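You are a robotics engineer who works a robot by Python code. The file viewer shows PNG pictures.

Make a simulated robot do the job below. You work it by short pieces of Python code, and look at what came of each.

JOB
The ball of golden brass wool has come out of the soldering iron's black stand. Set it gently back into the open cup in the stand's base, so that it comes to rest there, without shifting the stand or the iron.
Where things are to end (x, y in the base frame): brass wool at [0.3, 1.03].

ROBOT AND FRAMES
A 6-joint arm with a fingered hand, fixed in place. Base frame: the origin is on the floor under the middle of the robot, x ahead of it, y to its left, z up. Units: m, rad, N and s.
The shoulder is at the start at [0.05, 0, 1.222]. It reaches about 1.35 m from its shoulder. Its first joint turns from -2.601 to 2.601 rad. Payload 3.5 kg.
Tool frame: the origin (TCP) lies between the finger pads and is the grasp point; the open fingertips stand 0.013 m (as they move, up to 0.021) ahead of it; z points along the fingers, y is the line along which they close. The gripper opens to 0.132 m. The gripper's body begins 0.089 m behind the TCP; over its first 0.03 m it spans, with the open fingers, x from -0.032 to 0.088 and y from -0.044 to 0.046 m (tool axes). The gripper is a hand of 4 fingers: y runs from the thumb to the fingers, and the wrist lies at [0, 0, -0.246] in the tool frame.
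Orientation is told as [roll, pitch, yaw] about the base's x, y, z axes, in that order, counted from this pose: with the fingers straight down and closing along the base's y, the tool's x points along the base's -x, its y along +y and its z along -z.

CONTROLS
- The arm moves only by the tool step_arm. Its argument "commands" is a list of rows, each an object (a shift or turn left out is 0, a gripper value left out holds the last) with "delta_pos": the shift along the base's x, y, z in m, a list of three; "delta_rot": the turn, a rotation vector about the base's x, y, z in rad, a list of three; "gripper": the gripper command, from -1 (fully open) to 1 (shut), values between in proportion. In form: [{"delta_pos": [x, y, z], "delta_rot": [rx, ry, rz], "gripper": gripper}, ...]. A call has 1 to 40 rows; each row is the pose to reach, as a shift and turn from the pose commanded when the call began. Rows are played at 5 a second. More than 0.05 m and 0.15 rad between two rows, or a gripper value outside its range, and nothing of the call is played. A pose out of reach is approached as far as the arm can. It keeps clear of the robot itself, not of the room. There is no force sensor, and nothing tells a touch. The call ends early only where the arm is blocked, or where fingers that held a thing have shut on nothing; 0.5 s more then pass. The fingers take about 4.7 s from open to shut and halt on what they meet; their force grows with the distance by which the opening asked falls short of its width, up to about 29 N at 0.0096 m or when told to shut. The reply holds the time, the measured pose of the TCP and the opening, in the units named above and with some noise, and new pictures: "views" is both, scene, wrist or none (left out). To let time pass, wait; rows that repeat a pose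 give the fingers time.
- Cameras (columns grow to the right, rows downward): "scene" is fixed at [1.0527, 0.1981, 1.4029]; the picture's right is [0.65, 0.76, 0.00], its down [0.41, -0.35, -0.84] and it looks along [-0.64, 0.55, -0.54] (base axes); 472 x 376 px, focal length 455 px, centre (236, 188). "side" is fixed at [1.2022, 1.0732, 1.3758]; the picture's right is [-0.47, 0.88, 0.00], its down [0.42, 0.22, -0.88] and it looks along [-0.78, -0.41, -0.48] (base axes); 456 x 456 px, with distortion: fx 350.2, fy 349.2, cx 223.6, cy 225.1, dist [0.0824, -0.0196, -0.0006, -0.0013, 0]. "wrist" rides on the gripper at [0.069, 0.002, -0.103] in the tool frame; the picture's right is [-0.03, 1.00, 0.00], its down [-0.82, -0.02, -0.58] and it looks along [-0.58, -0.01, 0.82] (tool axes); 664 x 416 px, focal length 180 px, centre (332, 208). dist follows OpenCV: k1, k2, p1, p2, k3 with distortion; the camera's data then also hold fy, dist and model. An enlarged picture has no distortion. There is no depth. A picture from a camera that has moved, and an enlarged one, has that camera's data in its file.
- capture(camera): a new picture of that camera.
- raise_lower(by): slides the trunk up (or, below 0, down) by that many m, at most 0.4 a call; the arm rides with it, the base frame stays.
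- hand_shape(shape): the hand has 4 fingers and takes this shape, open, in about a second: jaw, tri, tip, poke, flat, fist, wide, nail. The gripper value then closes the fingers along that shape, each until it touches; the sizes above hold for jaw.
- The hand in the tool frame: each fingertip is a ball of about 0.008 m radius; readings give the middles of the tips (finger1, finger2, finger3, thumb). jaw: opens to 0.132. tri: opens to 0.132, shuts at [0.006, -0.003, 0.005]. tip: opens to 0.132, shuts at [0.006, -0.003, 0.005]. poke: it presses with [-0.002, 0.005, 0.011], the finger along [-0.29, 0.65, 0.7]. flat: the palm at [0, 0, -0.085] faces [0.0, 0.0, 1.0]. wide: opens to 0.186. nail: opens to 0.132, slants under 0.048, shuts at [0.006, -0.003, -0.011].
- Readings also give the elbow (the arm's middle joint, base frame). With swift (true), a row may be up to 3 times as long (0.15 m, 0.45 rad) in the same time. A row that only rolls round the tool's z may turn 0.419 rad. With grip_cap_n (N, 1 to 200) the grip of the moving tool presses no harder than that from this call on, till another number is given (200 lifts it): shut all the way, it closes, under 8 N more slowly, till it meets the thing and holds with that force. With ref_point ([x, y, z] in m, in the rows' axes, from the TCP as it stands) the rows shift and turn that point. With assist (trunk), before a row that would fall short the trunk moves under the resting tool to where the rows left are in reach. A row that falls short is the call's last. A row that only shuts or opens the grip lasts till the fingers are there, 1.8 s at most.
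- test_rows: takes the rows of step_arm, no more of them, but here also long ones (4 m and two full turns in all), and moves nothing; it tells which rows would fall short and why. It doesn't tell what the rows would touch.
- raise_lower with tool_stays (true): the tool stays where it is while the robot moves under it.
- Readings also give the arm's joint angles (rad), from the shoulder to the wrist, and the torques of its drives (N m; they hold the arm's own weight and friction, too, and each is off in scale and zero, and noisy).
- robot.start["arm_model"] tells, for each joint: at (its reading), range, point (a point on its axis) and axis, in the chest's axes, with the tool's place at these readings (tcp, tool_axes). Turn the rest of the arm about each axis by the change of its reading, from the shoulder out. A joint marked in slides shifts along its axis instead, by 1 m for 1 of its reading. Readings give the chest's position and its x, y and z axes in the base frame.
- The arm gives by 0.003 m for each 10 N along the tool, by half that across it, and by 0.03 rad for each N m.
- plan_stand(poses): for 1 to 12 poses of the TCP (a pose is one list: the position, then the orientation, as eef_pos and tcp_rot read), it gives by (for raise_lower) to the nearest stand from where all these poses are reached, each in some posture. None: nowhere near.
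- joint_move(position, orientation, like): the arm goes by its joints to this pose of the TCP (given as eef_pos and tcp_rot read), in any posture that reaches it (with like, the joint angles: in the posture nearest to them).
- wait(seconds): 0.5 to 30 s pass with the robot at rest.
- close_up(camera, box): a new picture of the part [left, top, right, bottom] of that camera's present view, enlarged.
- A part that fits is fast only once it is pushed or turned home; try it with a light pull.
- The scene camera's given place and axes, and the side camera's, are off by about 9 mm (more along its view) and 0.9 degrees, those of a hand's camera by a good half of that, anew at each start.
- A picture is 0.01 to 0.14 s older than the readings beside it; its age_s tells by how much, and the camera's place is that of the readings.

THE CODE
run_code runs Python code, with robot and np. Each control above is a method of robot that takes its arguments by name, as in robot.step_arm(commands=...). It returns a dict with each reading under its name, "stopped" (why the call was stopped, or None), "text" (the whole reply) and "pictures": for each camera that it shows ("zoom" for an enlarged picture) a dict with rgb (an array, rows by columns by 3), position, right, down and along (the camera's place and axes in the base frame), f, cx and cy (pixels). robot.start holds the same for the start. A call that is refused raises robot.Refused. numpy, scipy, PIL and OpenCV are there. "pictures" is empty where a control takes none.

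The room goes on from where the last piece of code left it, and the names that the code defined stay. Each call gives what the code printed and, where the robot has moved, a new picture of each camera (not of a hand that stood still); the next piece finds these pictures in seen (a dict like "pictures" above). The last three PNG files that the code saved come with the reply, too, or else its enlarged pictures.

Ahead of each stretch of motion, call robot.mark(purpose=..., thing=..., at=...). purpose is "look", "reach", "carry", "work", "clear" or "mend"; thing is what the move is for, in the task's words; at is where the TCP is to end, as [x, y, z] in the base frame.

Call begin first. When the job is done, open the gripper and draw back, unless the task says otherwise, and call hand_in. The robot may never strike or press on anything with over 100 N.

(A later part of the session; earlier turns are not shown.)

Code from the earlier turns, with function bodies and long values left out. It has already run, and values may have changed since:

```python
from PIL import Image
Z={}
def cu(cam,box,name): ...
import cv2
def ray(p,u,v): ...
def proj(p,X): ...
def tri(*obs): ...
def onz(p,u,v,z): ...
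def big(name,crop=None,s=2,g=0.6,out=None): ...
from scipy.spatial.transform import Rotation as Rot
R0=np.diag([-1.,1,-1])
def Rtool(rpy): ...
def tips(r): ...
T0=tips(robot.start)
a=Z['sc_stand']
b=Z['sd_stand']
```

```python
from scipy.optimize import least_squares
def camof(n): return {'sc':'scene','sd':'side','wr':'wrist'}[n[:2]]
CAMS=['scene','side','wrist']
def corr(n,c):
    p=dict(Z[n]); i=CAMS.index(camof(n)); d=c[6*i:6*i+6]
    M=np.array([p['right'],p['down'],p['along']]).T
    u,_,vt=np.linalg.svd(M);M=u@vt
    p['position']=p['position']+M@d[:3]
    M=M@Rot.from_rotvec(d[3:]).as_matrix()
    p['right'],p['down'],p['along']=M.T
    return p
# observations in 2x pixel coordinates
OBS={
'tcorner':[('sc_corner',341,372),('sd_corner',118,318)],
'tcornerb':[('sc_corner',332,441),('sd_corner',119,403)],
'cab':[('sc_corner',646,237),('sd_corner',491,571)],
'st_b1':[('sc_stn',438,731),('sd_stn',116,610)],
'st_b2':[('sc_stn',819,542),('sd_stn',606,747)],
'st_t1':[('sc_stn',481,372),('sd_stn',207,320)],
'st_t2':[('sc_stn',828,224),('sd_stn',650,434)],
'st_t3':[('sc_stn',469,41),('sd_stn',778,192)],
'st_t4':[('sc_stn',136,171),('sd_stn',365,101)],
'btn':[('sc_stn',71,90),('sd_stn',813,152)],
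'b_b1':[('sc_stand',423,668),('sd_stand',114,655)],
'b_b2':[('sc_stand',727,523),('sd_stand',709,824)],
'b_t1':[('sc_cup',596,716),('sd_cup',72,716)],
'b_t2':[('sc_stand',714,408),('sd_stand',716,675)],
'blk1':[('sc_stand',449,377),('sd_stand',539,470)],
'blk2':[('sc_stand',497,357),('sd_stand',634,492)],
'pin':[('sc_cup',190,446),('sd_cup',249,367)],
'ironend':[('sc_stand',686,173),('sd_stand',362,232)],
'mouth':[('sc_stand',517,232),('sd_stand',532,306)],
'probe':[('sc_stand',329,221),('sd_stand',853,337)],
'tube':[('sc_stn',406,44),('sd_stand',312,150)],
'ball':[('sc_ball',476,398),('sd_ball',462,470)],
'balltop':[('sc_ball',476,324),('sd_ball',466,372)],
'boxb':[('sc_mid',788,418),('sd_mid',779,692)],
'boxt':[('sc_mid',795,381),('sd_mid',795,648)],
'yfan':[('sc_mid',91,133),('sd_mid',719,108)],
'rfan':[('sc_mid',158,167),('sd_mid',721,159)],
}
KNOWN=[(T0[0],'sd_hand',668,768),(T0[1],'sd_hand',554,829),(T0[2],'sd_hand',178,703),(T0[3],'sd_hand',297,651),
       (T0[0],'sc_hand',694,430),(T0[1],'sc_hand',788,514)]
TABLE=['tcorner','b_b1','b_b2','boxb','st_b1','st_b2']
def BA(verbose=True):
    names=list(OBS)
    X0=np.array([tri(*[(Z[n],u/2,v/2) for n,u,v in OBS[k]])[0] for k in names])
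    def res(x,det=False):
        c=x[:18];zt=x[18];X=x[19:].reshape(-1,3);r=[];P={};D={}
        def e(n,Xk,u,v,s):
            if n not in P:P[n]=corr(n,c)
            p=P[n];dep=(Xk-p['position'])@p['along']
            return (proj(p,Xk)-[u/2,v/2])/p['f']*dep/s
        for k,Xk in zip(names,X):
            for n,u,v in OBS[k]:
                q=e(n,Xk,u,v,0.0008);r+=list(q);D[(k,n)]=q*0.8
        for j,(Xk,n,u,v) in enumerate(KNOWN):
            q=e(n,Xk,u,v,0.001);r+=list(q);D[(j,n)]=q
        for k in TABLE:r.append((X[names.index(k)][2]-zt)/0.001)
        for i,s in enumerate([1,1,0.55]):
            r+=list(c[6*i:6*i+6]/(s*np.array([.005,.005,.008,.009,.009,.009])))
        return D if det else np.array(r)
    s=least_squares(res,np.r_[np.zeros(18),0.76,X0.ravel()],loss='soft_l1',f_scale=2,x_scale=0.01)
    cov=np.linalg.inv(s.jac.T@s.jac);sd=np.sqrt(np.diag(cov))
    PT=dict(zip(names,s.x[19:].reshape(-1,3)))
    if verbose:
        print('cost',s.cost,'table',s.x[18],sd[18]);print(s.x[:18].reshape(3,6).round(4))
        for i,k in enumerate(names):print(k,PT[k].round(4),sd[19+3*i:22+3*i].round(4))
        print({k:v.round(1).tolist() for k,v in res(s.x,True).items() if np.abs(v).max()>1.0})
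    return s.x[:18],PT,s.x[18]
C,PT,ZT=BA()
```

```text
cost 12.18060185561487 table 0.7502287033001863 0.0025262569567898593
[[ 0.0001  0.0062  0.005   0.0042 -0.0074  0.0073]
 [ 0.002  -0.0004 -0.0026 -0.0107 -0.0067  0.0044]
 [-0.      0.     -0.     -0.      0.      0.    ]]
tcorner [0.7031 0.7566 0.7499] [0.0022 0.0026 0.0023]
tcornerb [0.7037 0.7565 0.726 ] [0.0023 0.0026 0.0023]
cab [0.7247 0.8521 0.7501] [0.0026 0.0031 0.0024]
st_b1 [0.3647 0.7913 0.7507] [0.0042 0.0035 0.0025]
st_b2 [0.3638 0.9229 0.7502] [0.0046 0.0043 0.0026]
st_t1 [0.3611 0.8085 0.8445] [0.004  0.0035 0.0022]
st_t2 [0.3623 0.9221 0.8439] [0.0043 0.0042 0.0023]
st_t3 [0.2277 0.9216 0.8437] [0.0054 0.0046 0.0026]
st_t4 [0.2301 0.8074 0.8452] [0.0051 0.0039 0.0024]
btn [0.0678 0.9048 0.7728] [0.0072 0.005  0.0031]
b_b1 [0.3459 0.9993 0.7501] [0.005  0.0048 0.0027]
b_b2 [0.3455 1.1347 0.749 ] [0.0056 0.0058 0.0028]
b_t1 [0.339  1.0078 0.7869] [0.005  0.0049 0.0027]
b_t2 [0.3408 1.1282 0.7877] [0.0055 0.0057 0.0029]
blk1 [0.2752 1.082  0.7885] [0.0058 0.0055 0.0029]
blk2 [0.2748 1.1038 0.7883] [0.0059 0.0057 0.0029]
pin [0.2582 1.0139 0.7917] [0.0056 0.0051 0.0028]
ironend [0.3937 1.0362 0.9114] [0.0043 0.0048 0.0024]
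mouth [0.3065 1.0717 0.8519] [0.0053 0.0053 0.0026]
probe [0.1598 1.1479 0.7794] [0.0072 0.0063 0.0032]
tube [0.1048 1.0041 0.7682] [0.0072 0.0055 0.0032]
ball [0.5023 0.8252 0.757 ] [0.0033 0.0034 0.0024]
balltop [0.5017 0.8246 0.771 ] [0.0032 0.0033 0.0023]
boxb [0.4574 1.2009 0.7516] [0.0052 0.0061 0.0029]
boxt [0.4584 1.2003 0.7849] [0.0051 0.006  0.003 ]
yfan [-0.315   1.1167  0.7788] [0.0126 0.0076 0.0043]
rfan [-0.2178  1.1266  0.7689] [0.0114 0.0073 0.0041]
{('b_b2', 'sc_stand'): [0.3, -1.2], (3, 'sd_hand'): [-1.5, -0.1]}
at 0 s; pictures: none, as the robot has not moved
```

```python
def T(*o): return tri(*[(corr(n,C),u/2,v/2) for n,u,v in o])
def OZ(n,u,v,z): return onz(corr(n,C),u/2,v/2,z)
print('rim outer near', T(('sc_cup',572,676),('sd_cup',92,668)))
print('rim c2',T(('sc_cup',860,540),('sd_cup',598,792)))
print('rim c3',T(('sc_cup',108,446),('sd_cup',212,326)))
zr=0.7905
for uv in [(108,660),(130,678),(560,783),(580,772),(662,450),(640,432),(218,345),(300,720),(620,610),(160,505)]: print(uv,OZ('sd_cup',*uv,zr))
print('blk top c',T(('sc_cup',350,322),('sd_cup',446,320)))
print('blk bot c',T(('sc_cup',515,455),('sd_cup',538,545)))
print('silver a',T(('sc_cup',340,305),('sd_cup',445,320)))
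print('silver b',T(('sc_cup',262,372),('sd_cup',335,345)))
def circ(c,ax,r,n=48):
    ax=np.array(ax,float);ax/=np.linalg.norm(ax);e1=np.cross(ax,[0.1,0.2,1]);e1/=np.linalg.norm(e1);e2=np.cross(ax,e1)
    t=np.linspace(0,2*np.pi,n);return np.array(c)+r*(np.outer(np.cos(t),e1)+np.outer(np.sin(t),e2))
def overlay(n,curves,out=None,g=0.6):
    im=Z[n]['rgb'];im=(255*(im/255.)**g).astype(np.uint8);im=cv2.resize(im,None,fx=2,fy=2,interpolation=cv2.INTER_CUBIC)
    p=corr(n,C)
    for cv in curves:
        q=np.array([2*proj(p,x) for x in cv]).round().astype(np.int32)
        cv2.polylines(im,[q],False,(0,255,0),1,cv2.LINE_AA)
    Image.fromarray(im).save((out or n+'_ov')+'.png')
def cyl(a,b,r):
    a=np.array(a);b=np.array(b);return [circ(a,b-a,r),circ(b,b-a,r),np.array([a,b])]
bt=T(('sc_cup',350,322),('sd_cup',446,320))[0];bb=T(('sc_cup',515,455),('sd_cup',538,545))[0]
sa=T(('sc_cup',340,305),('sd_cup',445,320))[0];sb=T(('sc_cup',262,372),('sd_cup',335,345))[0]
ia=(PT['ironend']-PT['mouth']);ia/=np.linalg.norm(ia)
cv_=cyl(bt,bb,0.015)+cyl(sa,sb,0.014)+cyl(PT['mouth'],PT['mouth']-ia*0.05,0.0185)+cyl(PT['mouth'],PT['ironend']-ia*0.015,0.009)
overlay('sc_cup',cv_);overlay('sd_cup',cv_);overlay('sc_stand',cv_)
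```

```text
rim outer near (array([0.3337, 1.0085, 0.7906]), [0.0, 0.0])
rim c2 (array([0.3309, 1.0665, 0.7893]), [0.0007, 0.0007])
rim c3 (array([0.2487, 1.0078, 0.7902]), [0.0002, 0.0002])
(108, 660) [0.331  1.0099 0.7905]
(130, 678) [0.3335 1.0129 0.7905]
(560, 783) [0.3316 1.0623 0.7905]
(580, 772) [0.3282 1.0641 0.7905]
(662, 450) [0.2524 1.0635 0.7905]
(640, 432) [0.2495 1.0605 0.7905]
(218, 345) [0.2537 1.0094 0.7905]
(300, 720) [0.3329 1.0327 0.7905]
(620, 610) [0.2913 1.0637 0.7905]
(160, 505) [0.2942 1.0094 0.7905]
blk top c (array([0.2652, 1.0357, 0.8077]), [0.0015, 0.0015])
blk bot c (array([0.281 , 1.0525, 0.7882]), [0.0018, 0.0018])
silver a (array([0.2637, 1.0357, 0.8083]), [0.0002, 0.0002])
silver b (array([0.2617, 1.0237, 0.8005]), [0.0007, 0.0007])
at 0 s; pictures: sc_cup_ov.png, sd_cup_ov.png, sc_stand_ov.png
```

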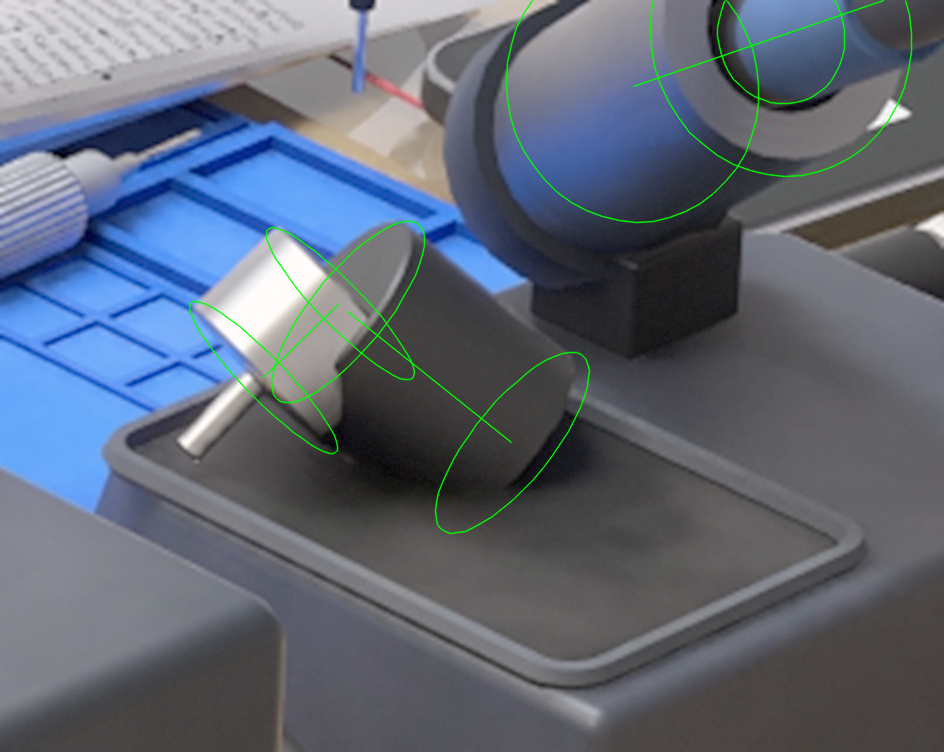

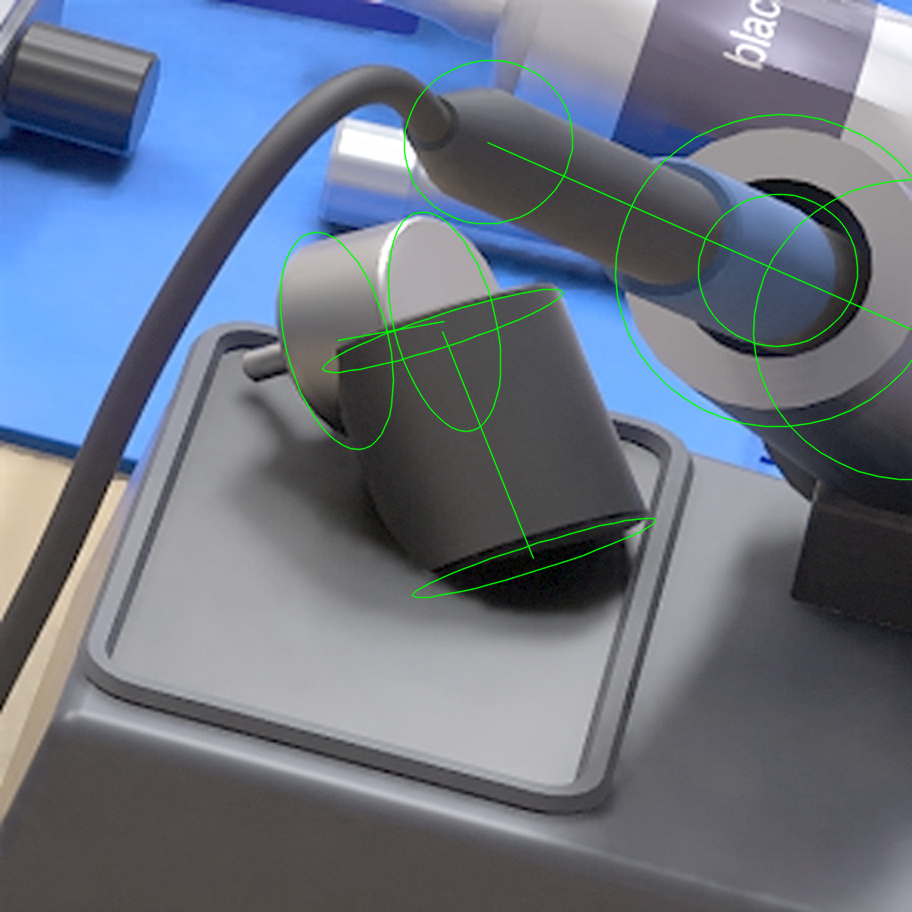

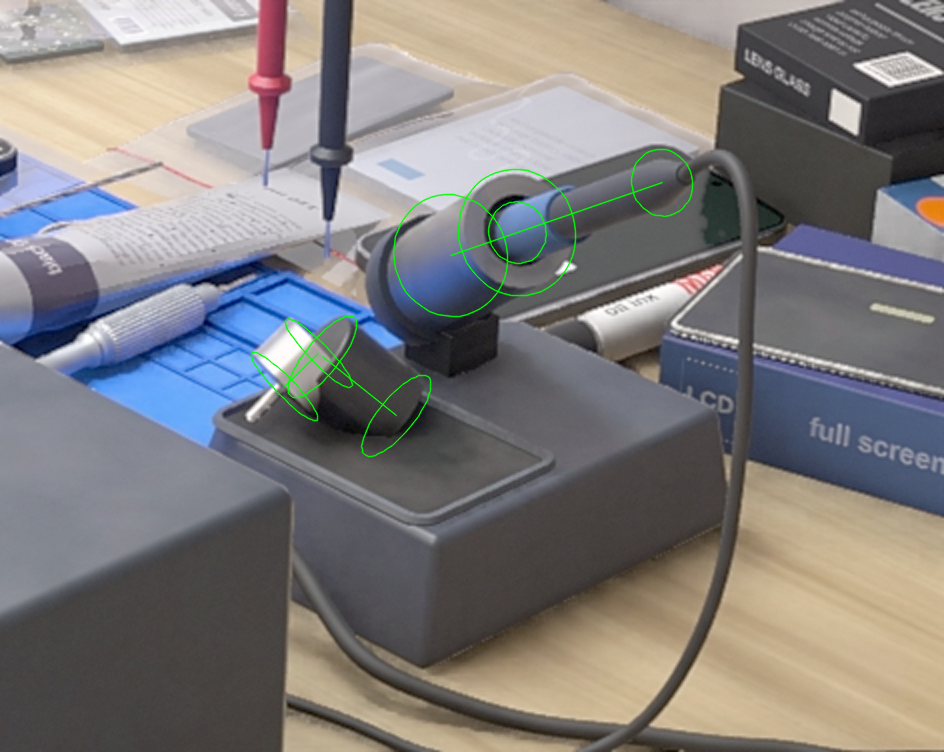

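```python
robot.mark(purpose='reach',thing='brass wool',at=[0.502,0.825,0.765])
r=robot.hand_shape(shape='tip');print(r['text'])
cu('side',[0,140,100,240],'sd_hand2')
cu('scene',[50,220,246,376],'sc_hand2')
big('sd_hand2',g=0.8);big('sc_hand2',g=0.8)
```

```text
time: 0.9
eef_pos: [0.7334, 0.3382, 0.9754]
tcp_rot: [0.0, -0.002, 0.0]
opening: 0.1319
shape: tip
fingertips: [[0.0183, 0.074, 0.0048], [-0.0181, 0.0742, 0.0053], [-0.0178, -0.0732, 0.0054], [0.0176, -0.0743, 0.0047]]
joint angles: [-0.459, 0.0, 0.129, 0.152, 0.0, -1.571, -1.112]
joint torques: [0.07, 0.12, -0.04, 0.2, -0.01, -0.05, 0.0]
elbow: [0.6447, 0.2937, 1.2228]
trunk travel left (down, up): [-0.887, 0.083]
chest position: [-0.0001, -0.0003, 1.2229]
chest axes: [[1.0, 0.0, 0.0], [0.0, 1.0, 0.0], [0.0, 0.0, 1.0]]
sd_hand2 (456, 456, 3) {'position': array([1.2022, 1.0732, 1.3758]), 'right': array([-0.4662,  0.8847,  0.    ]), 'down': array([ 0.4209,  0.2218, -0.8796]), 'along': array([-0.7781, -0.4101, -0.4758]), 'f': 1616.4, 'cx': 1009.0, 'cy': 387.7, 'age_s': 0.02}
sc_hand2 (376, 472, 3) {'position': array([1.0527, 0.1981, 1.4029]), 'right': array([0.6488, 0.761 , 0.    ]), 'down': array([ 0.4083, -0.3481, -0.8439]), 'along': array([-0.6422,  0.5475, -0.5365]), 'f': 1095.4, 'cx': 447.9, 'cy': -76.7, 'age_s': 0.049}
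at 1 s; pictures: scene, wrist, side, sc_hand2.png, sd_hand2_big.png, sc_hand2_big.png
```

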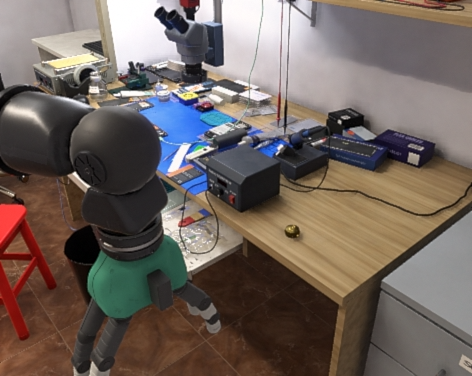

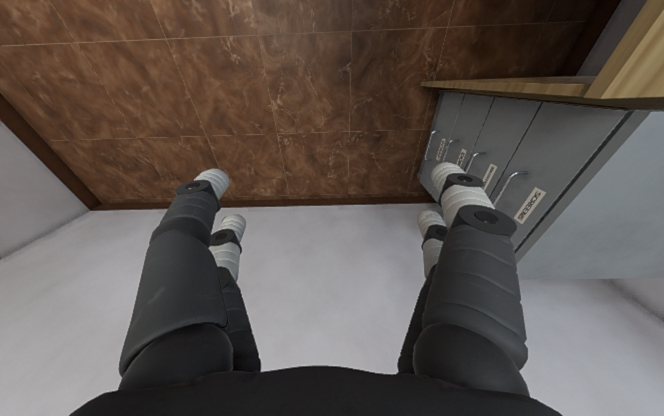

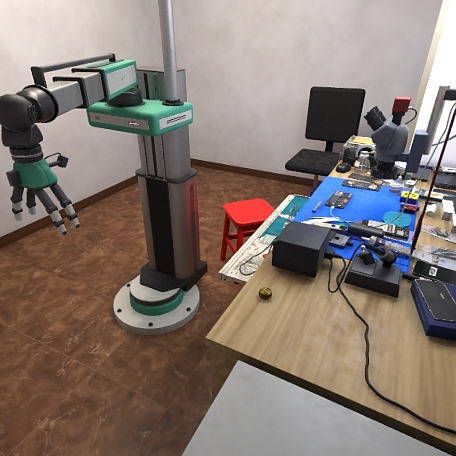

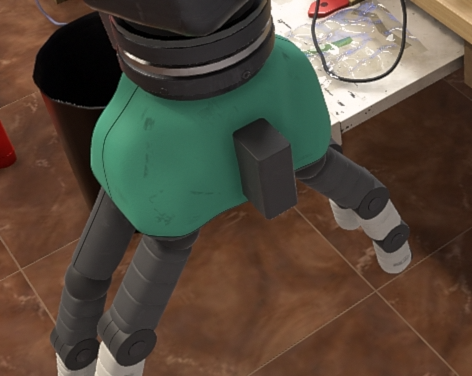

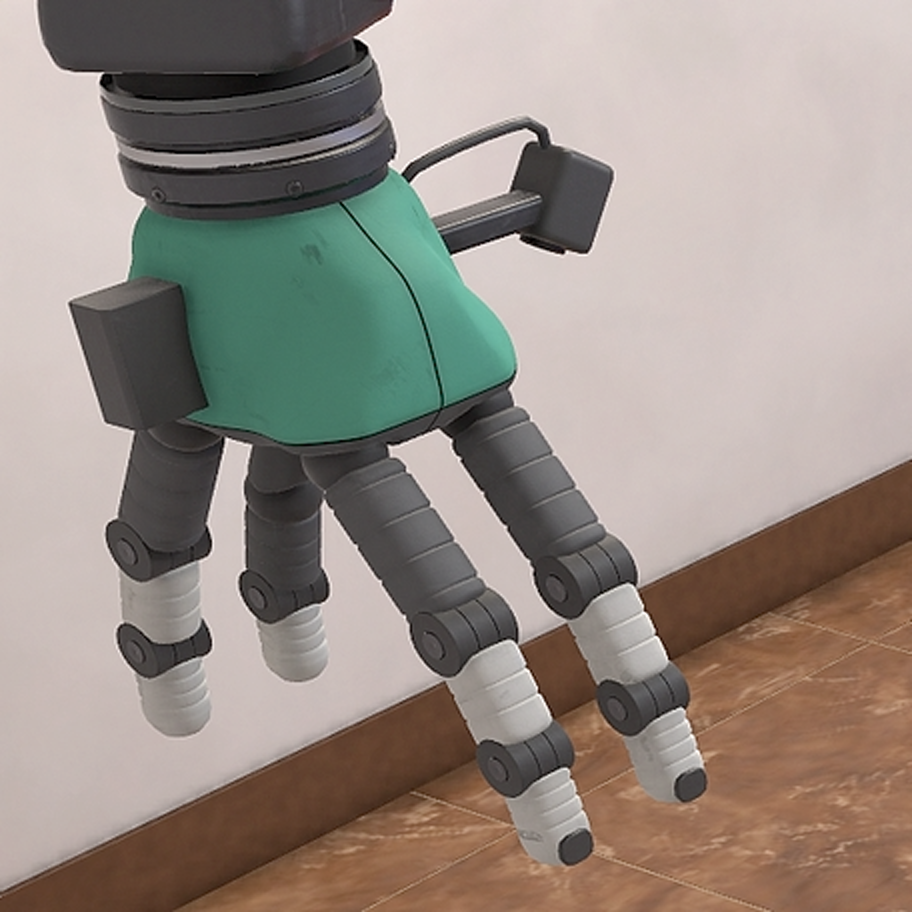

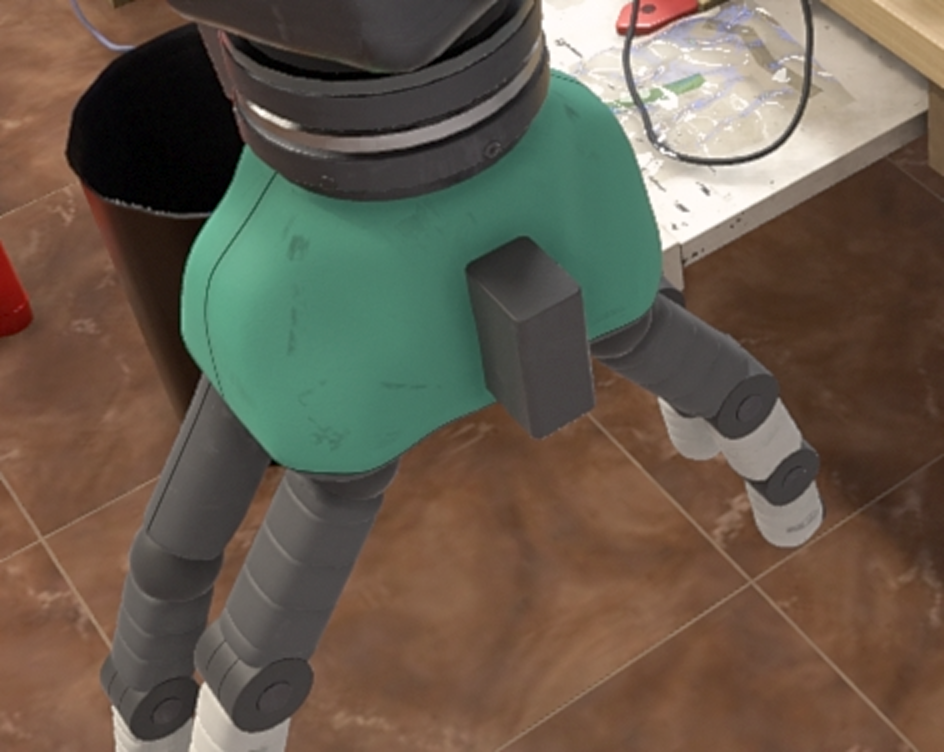

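```python
P0=np.array(robot.start['eef_pos']);RT0=Rtool(robot.start['tcp_rot'])
def onx(n,u,v,x,ax=0):
    o,d=ray(corr(n,C),u/2,v/2);return o+d*(x-o[ax])/d[ax]
def tl(X): return ((X-P0)@RT0).round(4)
for nm,u,v,x in [('f2 base',347,462,.7515),('f2 pip',430,642,.7625),('f2 dip',495,772,.761),('f3 base',180,425,.7515),('f3 pip',126,550,.7625),('f3 dip',137,654,.761),('th dip',259,598,.7255),('th pip',283,490,.7158),('cam',562,197,.658)]:
    print(nm,tl(onx('sd_hand',u,v,x)))
print('cam',tl(onx('sd_hand',562,197,0.339,1)),tl(onx('sd_hand',612,168,0.351,1)),tl(onx('sd_hand',530,120,0.339,1)))
for o in [(('sd_hand',140,430),('sc_hand',594,404)),(('sd_hand',105,426),('sc_hand',537,438)),(('sd_hand',70,300),('sc_hand',520,320)),(('sd_hand',430,642),('sc_hand',749,408)),(('sd_hand',495,772),('sc_hand',794,476)),(('sd_hand',126,550),('sc_hand',276,698))]:
    X,e=T(*o);print(tl(X),e)
# cord: match along epipolar lines
sc=[(686,173),(715,158),(740,175),(749,220),(748,300),(744,400),(735,500),(715,590),(690,660),(650,715),(600,748)]
sdp=np.array([(362,232),(345,214),(325,212),(300,228),(265,272),(228,328),(195,395),(160,475),(125,555),(90,630),(60,690),(35,740),(0,765)],float)
sdd=np.concatenate([np.linspace(sdp[i],sdp[i+1],30) for i in range(len(sdp)-1)])
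CORD=[]
for u,v in sc:
    rs=[T(('sc_stand',u,v),('sd_stand',*q)) for q in sdd]
    e=np.array([x[1][0] for x in rs]);cand=[i for i in range(len(e)) if e[i]<=e.min()+0.0002]
    print((u,v),rs[cand[0]],rs[cand[-1]][0]);CORD.append(rs[cand[-1]][0])
print('holder rear',T(('sc_stand',425,280),('sd_stand',625,368)))
```

```text
f2 base [-0.0183  0.0308 -0.0874]
f2 pip [-0.0292  0.0609 -0.0498]
f2 dip [-0.0276  0.0703 -0.0151]
f3 base [-0.0183 -0.0336 -0.0848]
f3 pip [-0.0292 -0.055  -0.0499]
f3 dip [-0.0276 -0.068  -0.016 ]
th dip [ 0.0079 -0.0659 -0.0177]
th pip [ 0.0175 -0.0566 -0.0481]
cam [ 0.0752  0.0084 -0.1232]
cam [ 0.0809  0.0008 -0.1203] [ 0.089   0.0128 -0.1277] [ 0.0767  0.0008 -0.1426]
[-0.0515  0.0074 -0.1044] [0.0006, 0.0006]
[-0.0516 -0.0054 -0.1035] [0.0012, 0.0012]
[-0.0512 -0.0054 -0.1346] [0.0005, 0.0005]
[-0.0279  0.0593 -0.0491] [0.0003, 0.0003]
[-0.0273  0.0715 -0.0164] [0.0012, 0.0012]
[-0.0278 -0.0571 -0.0491] [0.0003, 0.0003]
(686, 173) (array([0.3937, 1.0362, 0.9114]), [0.0002, 0.0002]) [0.4008 1.0273 0.9166]
(715, 158) (array([0.4047, 1.0337, 0.9203]), [0.0002, 0.0002]) [0.4074 1.0303 0.9222]
(740, 175) (array([0.4193, 1.0258, 0.9235]), [0.0003, 0.0003]) [0.4199 1.0252 0.9232]
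(749, 220) (array([0.4276, 1.0208, 0.9148]), [0.0, 0.0]) [0.4278 1.0207 0.9147]
(748, 300) (array([0.4344, 1.0151, 0.8963]), [0.0001, 0.0001]) [0.4346 1.015  0.8961]
(744, 400) (array([0.4403, 1.0103, 0.8711]), [0.0001, 0.0001]) [0.4405 1.0102 0.8708]
(735, 500) (array([0.4444, 1.0056, 0.8447]), [0.0001, 0.0001]) [0.4447 1.0056 0.8444]
(715, 590) (array([0.4449, 1.0007, 0.8194]), [0.0002, 0.0002]) [0.4451 1.0006 0.8192]
(690, 660) (array([0.4424, 0.9964, 0.7984]), [0.0003, 0.0003]) [0.4428 0.9963 0.7979]
(650, 715) (array([0.436 , 0.9901, 0.7804]), [0.0001, 0.0001]) [0.4364 0.9898 0.7804]
(600, 748) (array([0.4226, 0.9864, 0.7658]), [0.001, 0.001]) [0.4228 0.9862 0.7658]
holder rear (array([0.2509, 1.0953, 0.8083]), [0.0001, 0.0001])
at 1 s; pictures: none, as the robot has not moved
```

```python
CORD[0]=PT['ironend'];CORD=np.array(CORD)
HREAR=np.array([0.2509,1.0953,0.8083])
def sd_cyl(P,a,b,r):
    a=np.array(a);b=np.array(b);L=np.linalg.norm(b-a);u=(b-a)/L
    t=(P-a)@u;rad=np.linalg.norm(P-a-np.outer(t,u),axis=1)-r;h=np.abs(t-L/2)-L/2
    return np.minimum(np.maximum(rad,h),0)+np.hypot(np.maximum(rad,0),np.maximum(h,0))
def sd_cap(P,a,b,r):
    d=b-a;t=np.clip((P-a)@d/(d@d),0,1);return np.linalg.norm(P-a-np.outer(t,d),axis=1)-r
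def sd_box(P,lo,hi):
    lo=np.array(lo);hi=np.array(hi);q=np.abs(P-(lo+hi)/2)-(hi-lo)/2
    return np.linalg.norm(np.maximum(q,0),axis=1)+np.minimum(q.max(1),0)
MOUTH=PT['mouth'].copy();IEND=PT['ironend'].copy();SHIFT=np.zeros(3)
def obst(P):
    P=P-SHIFT
    return {'black':sd_cyl(P,bt,bb,0.0145),'silver':sd_cyl(P,sa,sb,0.014),'holder':sd_cyl(P,MOUTH,HREAR,0.0185),
     'iron':sd_cap(P,MOUTH,IEND,0.008),'cord':np.min([sd_cap(P,CORD[i],CORD[i+1],0.0025) for i in range(len(CORD)-1)],0),
     'stand':sd_box(P,[0.24,1.004,0.7],[0.342,1.133,0.787]),'station':sd_box(P,[0.227,0.79,0.7],[0.365,0.923,0.845]),
     'plug':sd_box(P,[0.30,0.92,0.7],[0.345,0.98,0.81]),
     'table':P[:,2]-0.75,'probe':sd_cap(P,np.array([0.16,1.148,0.77]),np.array([0.16,1.148,1.2]),0.008),
     'box':sd_box(P,[0.27,1.15,0.7],[0.46,1.3,0.795])}
def finger(x0,sg,tip,dang=0.0):
    b=np.array([x0,sg*0.032,-0.085]);tip=np.array(tip,float)
    h=np.array([0,sg,0.]);
    dx=tip[:2]-b[:2]
    if abs(dx[0])>0.002:
        h=np.r_[dx/np.linalg.norm(dx),0]
        if h[1]*sg<0:h=-h
    ez=np.array([0,0,1.])
    dip=tip-0.0214*(np.cos(dang)*ez+np.sin(dang)*h)
    v=np.array([(dip-b)@h,(dip-b)[2]]);D=min(np.linalg.norm(v),0.0797)
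    a=(0.0448**2-0.035**2+D*D)/(2*D);k=np.sqrt(max(0.0448**2-a*a,0));u=v/np.linalg.norm(v)
    q=a*u+k*np.array([u[1],-u[0]]);pip=b+q[0]*h+q[1]*ez
    S=[]
    for A,B,r0,r1 in[(b,pip,.012,.0115),(pip,dip,.011,.010),(dip,tip,.0095,.0085)]:
        for t in np.linspace(0,1,5):S.append(np.r_[A+(B-A)*t,r0+(r1-r0)*t])
    return S
def body():
    S=[]
    for x in(-.022,0,.022):
        for y in np.linspace(-.034,.034,5):
            for z in(-.098,-.112,-.126):S.append([x,y,z,.014])
    for z in(-.11,-.12,-.13):S.append([-.044,0,z,.010])
    S+=[[.076,0,-.118,.021],[.05,0,-.125,.01],[.07,0,-.14,.008],[0,0,-.155,.04],[0,0,-.19,.045],[0,0,-.246,.055]]
    return S
def hand(tp):
    S=body()
    for (x0,sg),t in zip([(.018,1),(-.018,1),(-.018,-1),(.018,-1)],tp):
        S+=finger(x0,sg,t,0.18 if abs(t[1])>0.065 else 0)
    return np.array(S)
def clear(S,pos,R):
    P=pos+S[:,:3]@R.T
    return {k:round(float((v-S[:,3]).min()),4) for k,v in obst(P).items()}
def Rof(yaw,tilt,side=0):
    return Rot.from_euler('ZYX',[yaw,tilt,side],degrees=True).as_matrix()@R0
w=0.031
H={'tip':(hand([[.018,w,.005],[-.018,.074,.005],[-.018,-.074,.005],[.018,-w,.005]]),np.array([.018,0,.005])),
   'jawpair+':(hand([[.018,w,.005],[-.018,w,.005],[-.018,-w,.005],[.018,-w,.005]]),np.array([.018,0,.005])),
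   'jawpair-':(hand([[.018,w,.005],[-.018,w,.005],[-.018,-w,.005],[.018,-w,.005]]),np.array([-.018,0,.005])),
   'jaw':(hand([[.018,.027,.005],[-.018,.027,.005],[-.018,-.027,.005],[.018,-.027,.005]]),np.array([0,0,.005]))}
G=np.array([0.309,1.031,0.80])
for nm,(S,g) in H.items():
    print(nm)
    for tilt in range(-40,41,10):
        best=[]
        for yaw in range(-180,180,10):
            for side in(-10,0,10):
                R=Rof(yaw,tilt,side);c=clear(S,G-R@g,R);st=c.pop('stand')
                k=min(c,key=c.get);best.append((c[k],yaw,side,k,st))
        best.sort(reverse=True);print(' ',tilt,best[0],[b for b in best if b[2]==0][0])
```

```text
tip
  -40 (-0.0036, -50, -10, 'silver', 0.0004) (-0.0076, -60, 0, 'silver', 0.0045)
  -30 (-0.0048, 100, 10, 'silver', -0.0002) (-0.006, 100, 0, 'silver', 0.0045)
  -20 (-0.0052, 150, -10, 'iron', -0.0006) (-0.0059, 140, 0, 'iron', 0.0045)
  -10 (-0.0041, 130, -10, 'iron', -0.0008) (-0.0049, 120, 0, 'iron', 0.0045)
  0 (-0.0052, 110, -10, 'silver', -0.0009) (-0.0067, 100, 0, 'black', 0.0045)
  10 (-0.0003, -60, 10, 'silver', -0.0008) (-0.003, -60, 0, 'iron', 0.0045)
  20 (0.005, -50, 10, 'silver', -0.0006) (0.0003, -50, 0, 'iron', 0.0045)
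  30 (0.0026, -60, -10, 'silver', -0.0002) (0.0002, -60, 0, 'silver', 0.0045)
  40 (0.0002, -60, -10, 'plug', 0.0004) (-0.0036, -60, 0, 'station', 0.0045)
jawpair+
  -40 (-0.0037, -50, -10, 'iron', 0.0004) (-0.0077, 120, 0, 'station', 0.0045)
  -30 (-0.0048, 100, 10, 'silver', -0.0002) (-0.006, 100, 0, 'silver', 0.0045)
  -20 (-0.0067, -30, -10, 'iron', -0.0006) (-0.0087, -60, 0, 'iron', 0.0045)
  -10 (-0.0072, -20, -10, 'holder', -0.0008) (-0.0094, 130, 0, 'black', 0.0045)
  0 (-0.0052, -70, 10, 'silver', -0.0009) (-0.0067, -80, 0, 'black', 0.0045)
  10 (-0.004, -70, 0, 'silver', 0.0022) (-0.004, -70, 0, 'silver', 0.0022)
  20 (-0.004, -70, 0, 'silver', -0.0008) (-0.004, -70, 0, 'silver', -0.0008)
  30 (-0.0041, -70, 0, 'plug', -0.0017) (-0.0041, -70, 0, 'plug', -0.0017)
  40 (-0.0068, -70, 0, 'station', -0.0029) (-0.0068, -70, 0, 'station', -0.0029)
jawpair-
  -40 (-0.008, 30, -10, 'black', -0.0228) (-0.0097, 30, 0, 'silver', -0.0186)
  -30 (-0.0065, 110, 0, 'station', -0.0017) (-0.0065, 110, 0, 'station', -0.0017)
  -20 (-0.004, 110, 0, 'silver', -0.0008) (-0.004, 110, 0, 'silver', -0.0008)
  -10 (-0.004, 110, 0, 'silver', 0.0022) (-0.004, 110, 0, 'silver', 0.0022)
  0 (-0.0052, 110, -10, 'silver', -0.0009) (-0.0067, 100, 0, 'black', 0.0045)
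  10 (-0.0072, 160, 10, 'holder', -0.0008) (-0.0094, -50, 0, 'black', 0.0045)
  20 (-0.0067, 150, 10, 'iron', -0.0006) (-0.0087, 120, 0, 'iron', 0.0045)
  30 (-0.0048, -80, -10, 'silver', -0.0002) (-0.006, -80, 0, 'silver', 0.0045)
  40 (-0.0014, -70, -10, 'silver', 0.0004) (-0.0033, -60, 0, 'iron', 0.0045)
jaw
  -40 (-0.0036, 120, 10, 'black', -0.0107) (-0.0053, 140, 0, 'plug', -0.0071)
  -30 (-0.0032, 80, 10, 'black', -0.0086) (-0.0055, 80, 0, 'black', -0.0045)
  -20 (-0.0042, 80, 10, 'black', -0.0061) (-0.0071, 80, 0, 'black', -0.0017)
  -10 (-0.0057, 80, 10, 'black', -0.0032) (-0.0072, 70, 0, 'silver', 0.0014)
  0 (-0.0085, 70, 0, 'holder', 0.0045) (-0.0085, 70, 0, 'holder', 0.0045)
  10 (-0.0057, -100, -10, 'black', -0.0032) (-0.0072, -110, 0, 'silver', 0.0014)
  20 (-0.0042, -100, -10, 'black', -0.0061) (-0.0071, -100, 0, 'black', -0.0017)
  30 (-0.0032, -100, -10, 'black', -0.0086) (-0.0055, -100, 0, 'black', -0.0045)
  40 (-0.0025, -100, -10, 'black', -0.0107) (-0.0043, -100, 0, 'black', -0.0071)
at 1 s; pictures: none, as the robot has not moved
```

```python
from scipy.spatial.transform import Slerp
from scipy.interpolate import CubicSpline, PchipInterpolator
CMD={'p':np.array([0.7334,0.3382,0.9754]),'R':R0.copy(),'g':-1.0}
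def gv(w): return float(np.clip(1-2*w/0.132,-1,1))
def bez(P,t):
    P=[np.array(p,float) for p in P]
    while len(P)>1:P=[a*(1-t)+b*t for a,b in zip(P,P[1:])]
    return P[0]
def path(ctrl,R=None,g=None,n=10):
    R=CMD['R'] if R is None else R;g=CMD['g'] if g is None else g
    ts=np.linspace(0,1,200);Q=np.array([bez([CMD['p']]+list(ctrl),t) for t in ts])
    L=np.r_[0,np.cumsum(np.linalg.norm(np.diff(Q,axis=0),axis=1)+1e-9)];L/=L[-1]
    rv=Rot.from_matrix(R@CMD['R'].T).as_rotvec();out=[]
    for i in range(1,n+1):
        t=i/n;s=t*t*(3-2*t)
        out.append((np.array([np.interp(s,L,Q[:,k]) for k in range(3)]),Rot.from_rotvec(rv*s).as_matrix()@CMD['R'],CMD['g']+(g-CMD['g'])*t))
    return out
def rows(ps): return [{'delta_pos':(p-CMD['p']).tolist(),'delta_rot':Rot.from_matrix(R@CMD['R'].T).as_rotvec().tolist(),'gripper':float(g)} for p,R,g in ps]
def go(ps,**k):
    global last
    last=robot.step_arm(commands=rows(ps),**k)
    CMD.update(p=ps[-1][0].copy(),R=ps[-1][1].copy(),g=ps[-1][2])
    print(last['text'],'\nstopped',last['stopped'],'cmd',CMD['p'].round(4));return last
Rp=Rof(-60,0)
pre=np.array([0.502,0.825,0.82])-Rp@np.array([0.010,0,0])
ps=path([[0.58,0.72,0.93],pre],Rp,gv(0.06),n=20)
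t=robot.test_rows(commands=rows(ps));print(t['text'])
```

```text
would fall short: row 3, 4, 5, 6, 7, 8, 9, 10, 11, 12, 13, 14, 15, 16, 17, 18, 19, 20 (row 3: the arm can't take that pose from this posture; short by 0.019 m and 0.035 rad; no clear posture reaches the last pose from here; with assist the robot looks for a place from which the rows are in reach)
fingertips at the last pose, as now bent (base frame): [[0.562, 0.869, 0.815], [0.58, 0.838, 0.815], [0.452, 0.764, 0.815], [0.434, 0.795, 0.815]]
at 1 s; pictures: scene, wrist, side
```

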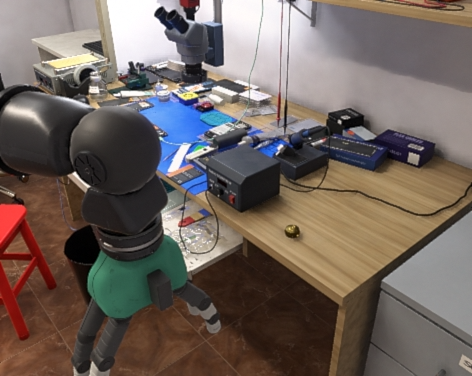

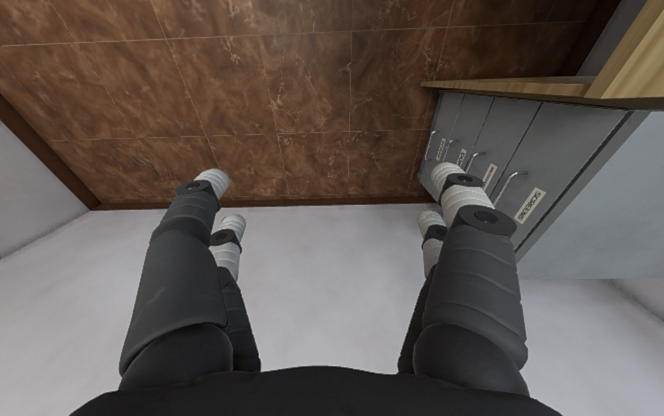

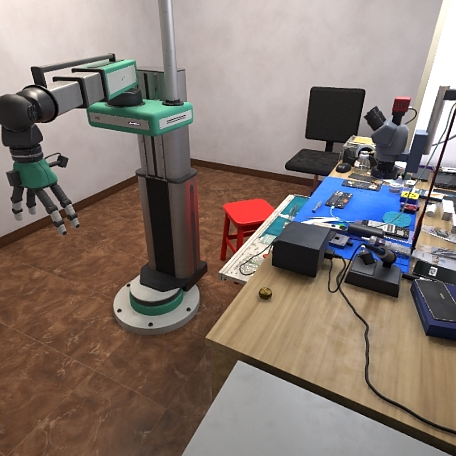

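```python
def tst(cmds,label):
    try:
        t=robot.test_rows(commands=cmds);print(label,'->',t['text'].split('\n')[0])
    except robot.Refused as e: print(label,'refused',e)
for dz in(-0.002,-0.005,-0.01,-0.02,-0.04,0.01,0.03): tst([{'delta_pos':[0,0,dz]}],f'dz {dz}')
tst([{'delta_pos':[0,0,-0.005*i]} for i in range(1,30)],'down steps')
lv=pre.copy();lv[2]=CMD['p'][2]
tst(rows(path([lv],Rp,gv(0.06),n=20)),'level')
tst(rows(path([lv],None,gv(0.06),n=20)),'level noturn')
print(robot.plan_stand(poses=[list(pre)+[0,0,-1.047]]))
print(robot.plan_stand(poses=[list(pre)+[0,0,-1.047],[pre[0],pre[1],0.79,0,0,-1.047]]))
```

```text
dz -0.002 -> every row is in reach
dz -0.005 -> would fall short: row 1 (row 1: the arm can't take that pose from this posture; short by 0.005 m and 0.0 rad; no clear posture reaches the last pose from here; with assist the robot looks for a place from which the rows are in reach)
dz -0.01 -> would fall short: row 1 (row 1: the arm can't take that pose from this posture; short by 0.01 m and 0.0 rad; no clear posture reaches the last pose from here; with assist the robot looks for a place from which the rows are in reach)
dz -0.02 -> would fall short: row 1 (row 1: the arm can't take that pose from this posture; short by 0.02 m and 0.0 rad; no clear posture reaches the last pose from here; with assist the robot looks for a place from which the rows are in reach)
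dz -0.04 -> would fall short: row 1 (row 1: the arm can't take that pose from this posture; short by 0.04 m and 0.0 rad; no clear posture reaches the last pose from here; with assist the robot looks for a place from which the rows are in reach)
dz 0.01 -> would fall short: row 1 (row 1: the arm can't take that pose from this posture; short by 0.01 m and 0.0 rad; no clear posture reaches the last pose from here; with assist the robot looks for a place from which the rows are in reach)
dz 0.03 -> would fall short: row 1 (row 1: the arm can't take that pose from this posture; short by 0.03 m and 0.0 rad; no clear posture reaches the last pose from here; with assist the robot looks for a place from which the rows are in reach)
down steps -> would fall short: row 1, 2, 3, 4, 5, 6, 7, 8, 9, 10, 11, 12, 13, 14, 15, 16, 17, 18, 19, 20, 21, 22, 23, 24, 25, 26, 27, 28, 29 (row 1: the arm can't take that pose from this posture; short by 0.005 m and 0.0 rad; no clear posture reaches the last pose from here; with assist the robot looks for a place from which the rows are in reach)
level -> every row is in reach
level noturn -> every row is in reach
{'stopped': None, 'text': 'by: None', 'by': None, 'pictures': {}}
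{'stopped': None, 'text': 'by: None', 'by': None, 'pictures': {}}
at 1 s; pictures: scene, wrist, side
```

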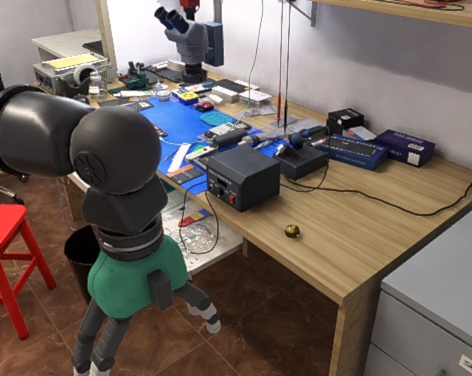

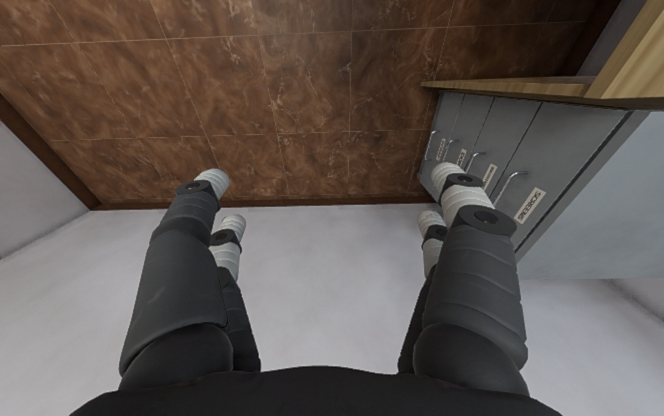

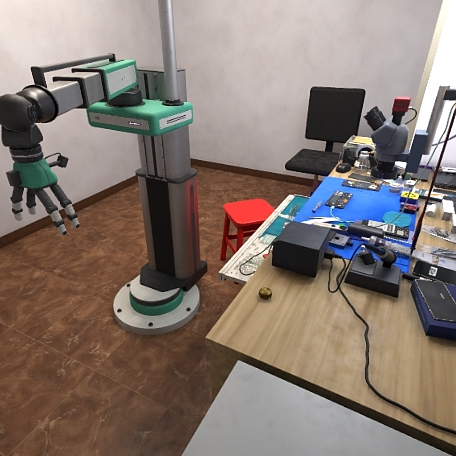

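```python
robot.mark(purpose='reach',thing='brass wool',at=[float(pre[0]),float(pre[1]),0.765])
r1=go(path([lv],Rp,gv(0.06),n=18))
print(tips(r1).round(4))
def boxat(cam,X,hw):
    p=robot.start['pictures'][cam];u,v=proj(p,X);H_,W_=p['rgb'].shape[:2];hh=hw*H_/W_
    u=np.clip(u,hw,W_-hw);v=np.clip(v,hh,H_-hh)
    return [int(round(u-hw)),int(round(v-hh)),int(round(u+hw)),int(round(v+hh))]
X=np.array(r1['eef_pos'])+[0,0,0.03]
cu('scene',boxat('scene',X,75),'sc_h3');cu('side',boxat('side',X,50),'sd_h3')
big('sc_h3',g=0.8);big('sd_h3',g=0.8)
```

```text
time: 5.0
eef_pos: [0.5057, 0.8158, 0.976]
tcp_rot: [0.0, 0.002, -1.047]
opening: 0.0594
shape: tip
fingertips: [[0.0174, 0.0375, 0.0047], [-0.0183, 0.0363, 0.005], [-0.0188, -0.037, 0.0051], [0.0179, -0.0379, 0.0049]]
joint angles: [-1.061, 0.0, 0.218, 0.237, 0.002, -1.571, 0.536]
joint torques: [0.13, 0.09, -0.26, -0.18, 0.1, 0.07, -0.05]
elbow: [0.4574, 0.7283, 1.2216]
joints allow a turn about the tool's z of: [2.443, -3.491]
trunk travel left (down, up): [-0.887, 0.083]
chest position: [-0.0002, -0.0003, 1.2229]
chest axes: [[1.0, 0.0, 0.0001], [0.0, 1.0, 0.0], [-0.0001, 0.0, 1.0]] 
stopped None cmd [0.507  0.8163 0.9754]
[[0.5295 0.8496 0.9713]
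 [0.5463 0.8181 0.971 ]
 [0.4831 0.781  0.9709]
 [0.4639 0.8124 0.9711]]
sc_h3 (376, 472, 3) {'position': array([1.0527, 0.1981, 1.4029]), 'right': array([0.6488, 0.761 , 0.    ]), 'down': array([ 0.4083, -0.3481, -0.8439]), 'along': array([-0.6422,  0.5475, -0.5365]), 'f': 1425.3, 'cx': 54.3, 'cy': 350.9, 'age_s': 0.048}
sd_h3 (456, 456, 3) {'position': array([1.2022, 1.0732, 1.3758]), 'right': array([-0.4662,  0.8847,  0.    ]), 'down': array([ 0.4209,  0.2218, -0.8796]), 'along': array([-0.7781, -0.4101, -0.4758]), 'f': 1595.6, 'cx': 40.2, 'cy': 278.2, 'age_s': 0.02}
at 5 s; pictures: scene, wrist, side, sd_h3.png, sc_h3_big.png, sd_h3_big.png
```

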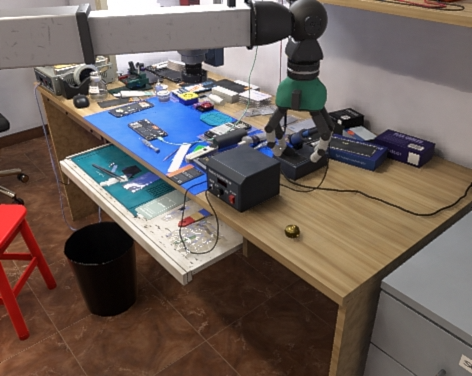

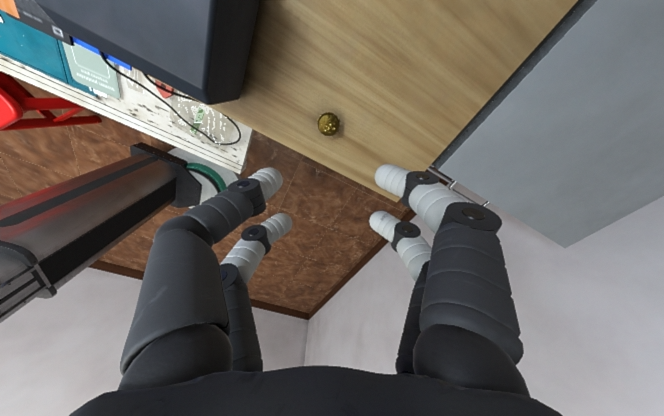

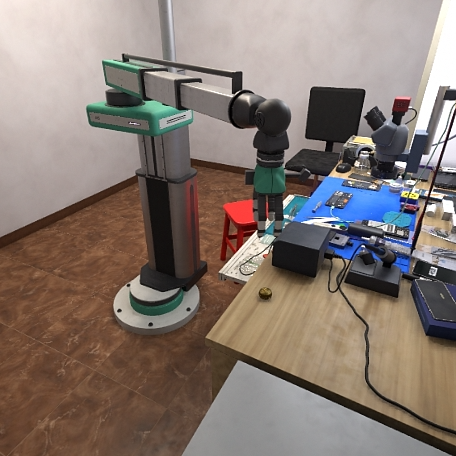

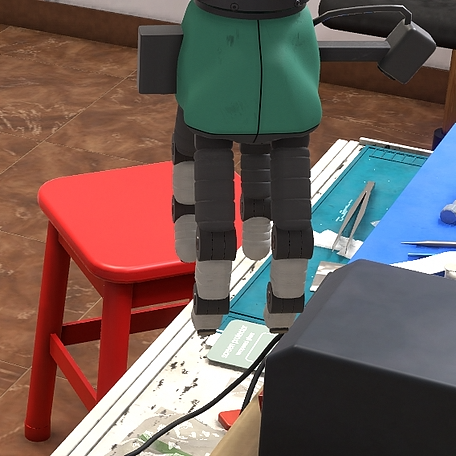

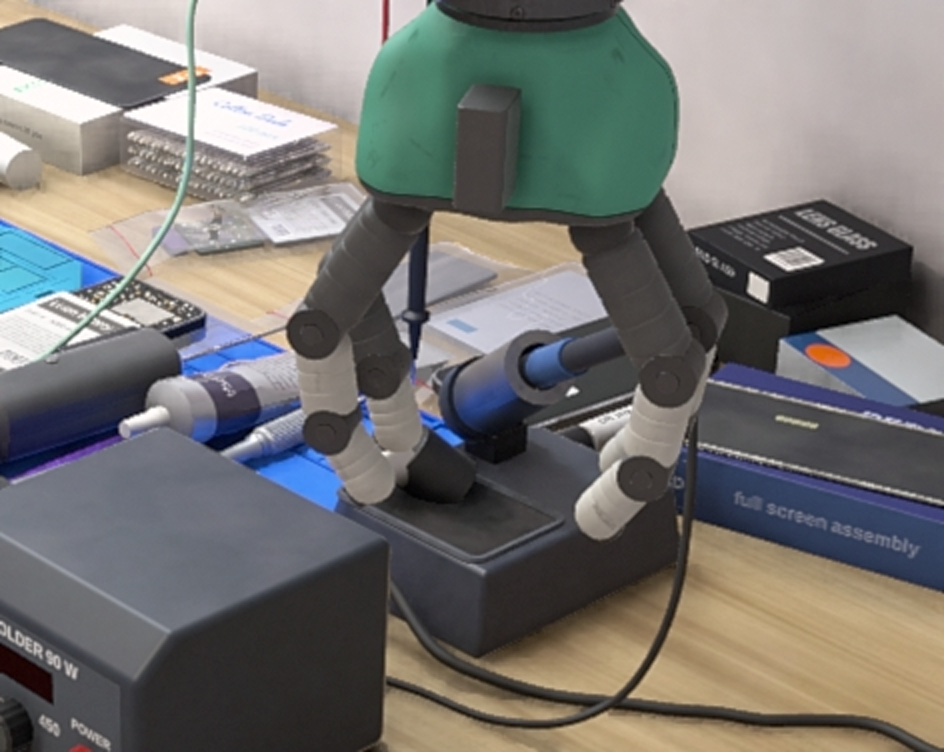

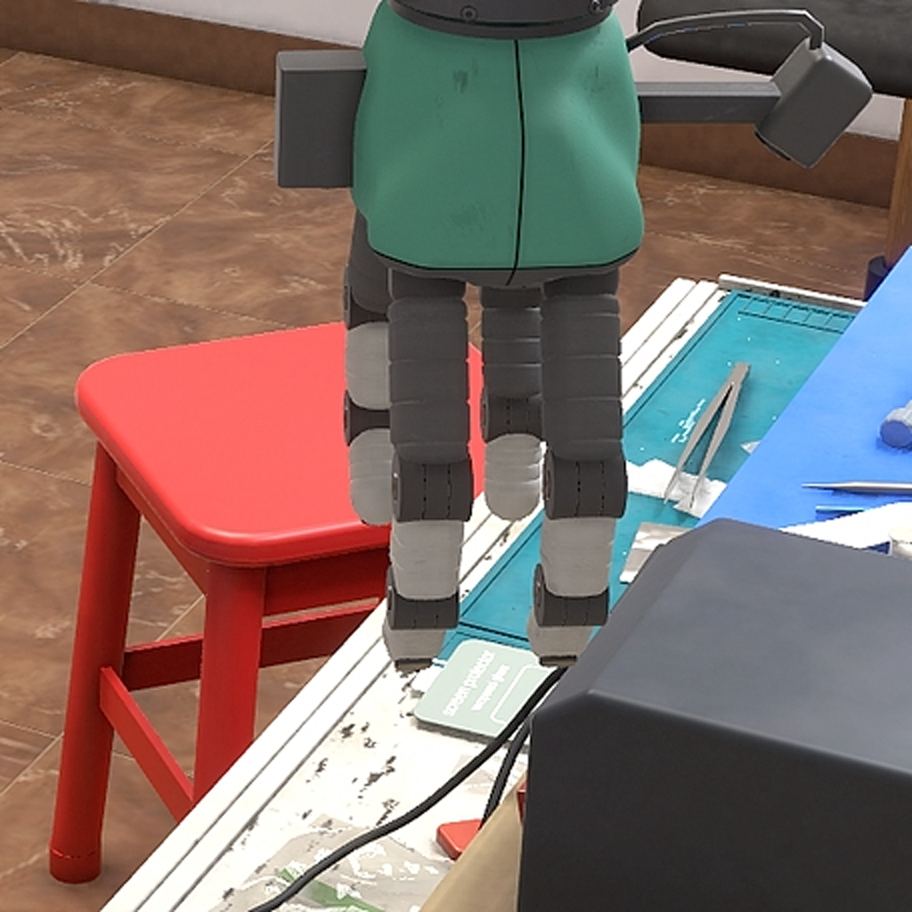

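```python
cu('wrist',[180,60,380,185],'wr_a');cu('wrist',[340,130,500,230],'wr_b');cu('wrist',[236,140,428,260],'wr_c')
big('wr_a',g=0.7);big('wr_b',g=0.7);big('wr_c',g=0.7)
T1=tips(r1)
for t in T1: print(2*proj(corr('sc_h3',C),t),2*proj(corr('sd_h3',C),t),2*proj(corr('wr_c',C),t))
for k in('ball','balltop','st_b1','st_t1'):print(k,2*proj(corr('wr_a',C),PT[k]))
for k in('tcorner','cab'):print(k,2*proj(corr('wr_b',C),PT[k]))
```

```text
wr_a (416, 664, 3) {'position': array([0.4724, 0.8757, 1.08  ]), 'right': array([0.8778, 0.4789, 0.0015]), 'down': array([ 0.3906, -0.7179,  0.5762]), 'along': array([ 0.2771, -0.5053, -0.8173]), 'f': 598.6, 'cx': 504.6, 'cy': 491.9, 'age_s': 0.024}
wr_b (416, 664, 3) {'position': array([0.4724, 0.8757, 1.08  ]), 'right': array([0.8778, 0.4789, 0.0015]), 'down': array([ 0.3906, -0.7179,  0.5762]), 'along': array([ 0.2771, -0.5053, -0.8173]), 'f': 748.2, 'cx': -33.2, 'cy': 324.2, 'age_s': 0.024}
wr_c (416, 664, 3) {'position': array([0.4724, 0.8757, 1.08  ]), 'right': array([0.8778, 0.4789, 0.0015]), 'down': array([ 0.3906, -0.7179,  0.5762]), 'along': array([ 0.2771, -0.5053, -0.8173]), 'f': 623.5, 'cx': 332.0, 'cy': 235.7, 'age_s': 0.024}
[612.67415671 454.11426777] [550.89790393 612.37553169] [1060.40236484  242.60705885]
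[586.36024118 504.39957607] [410.01405627 614.60667448] [997.73695592 537.63676811]
[359.03045489 470.70331565] [374.65037549 480.99980839] [341.95863923 553.72299988]
[386.08841073 420.59900952] [507.6384317  475.58070699] [265.13040364 255.21436817]
ball [1015.29862209  428.30862454]
balltop [1012.36819842  440.63931318]
st_b1 [434.11115829 256.602061  ]
st_t1 [212.08223038 182.68522904]
tcorner [484.34110595 593.06148233]
cab [826.45810808 330.61578532]
at 5 s; pictures: wr_a_big.png, wr_b_big.png, wr_c_big.png
```

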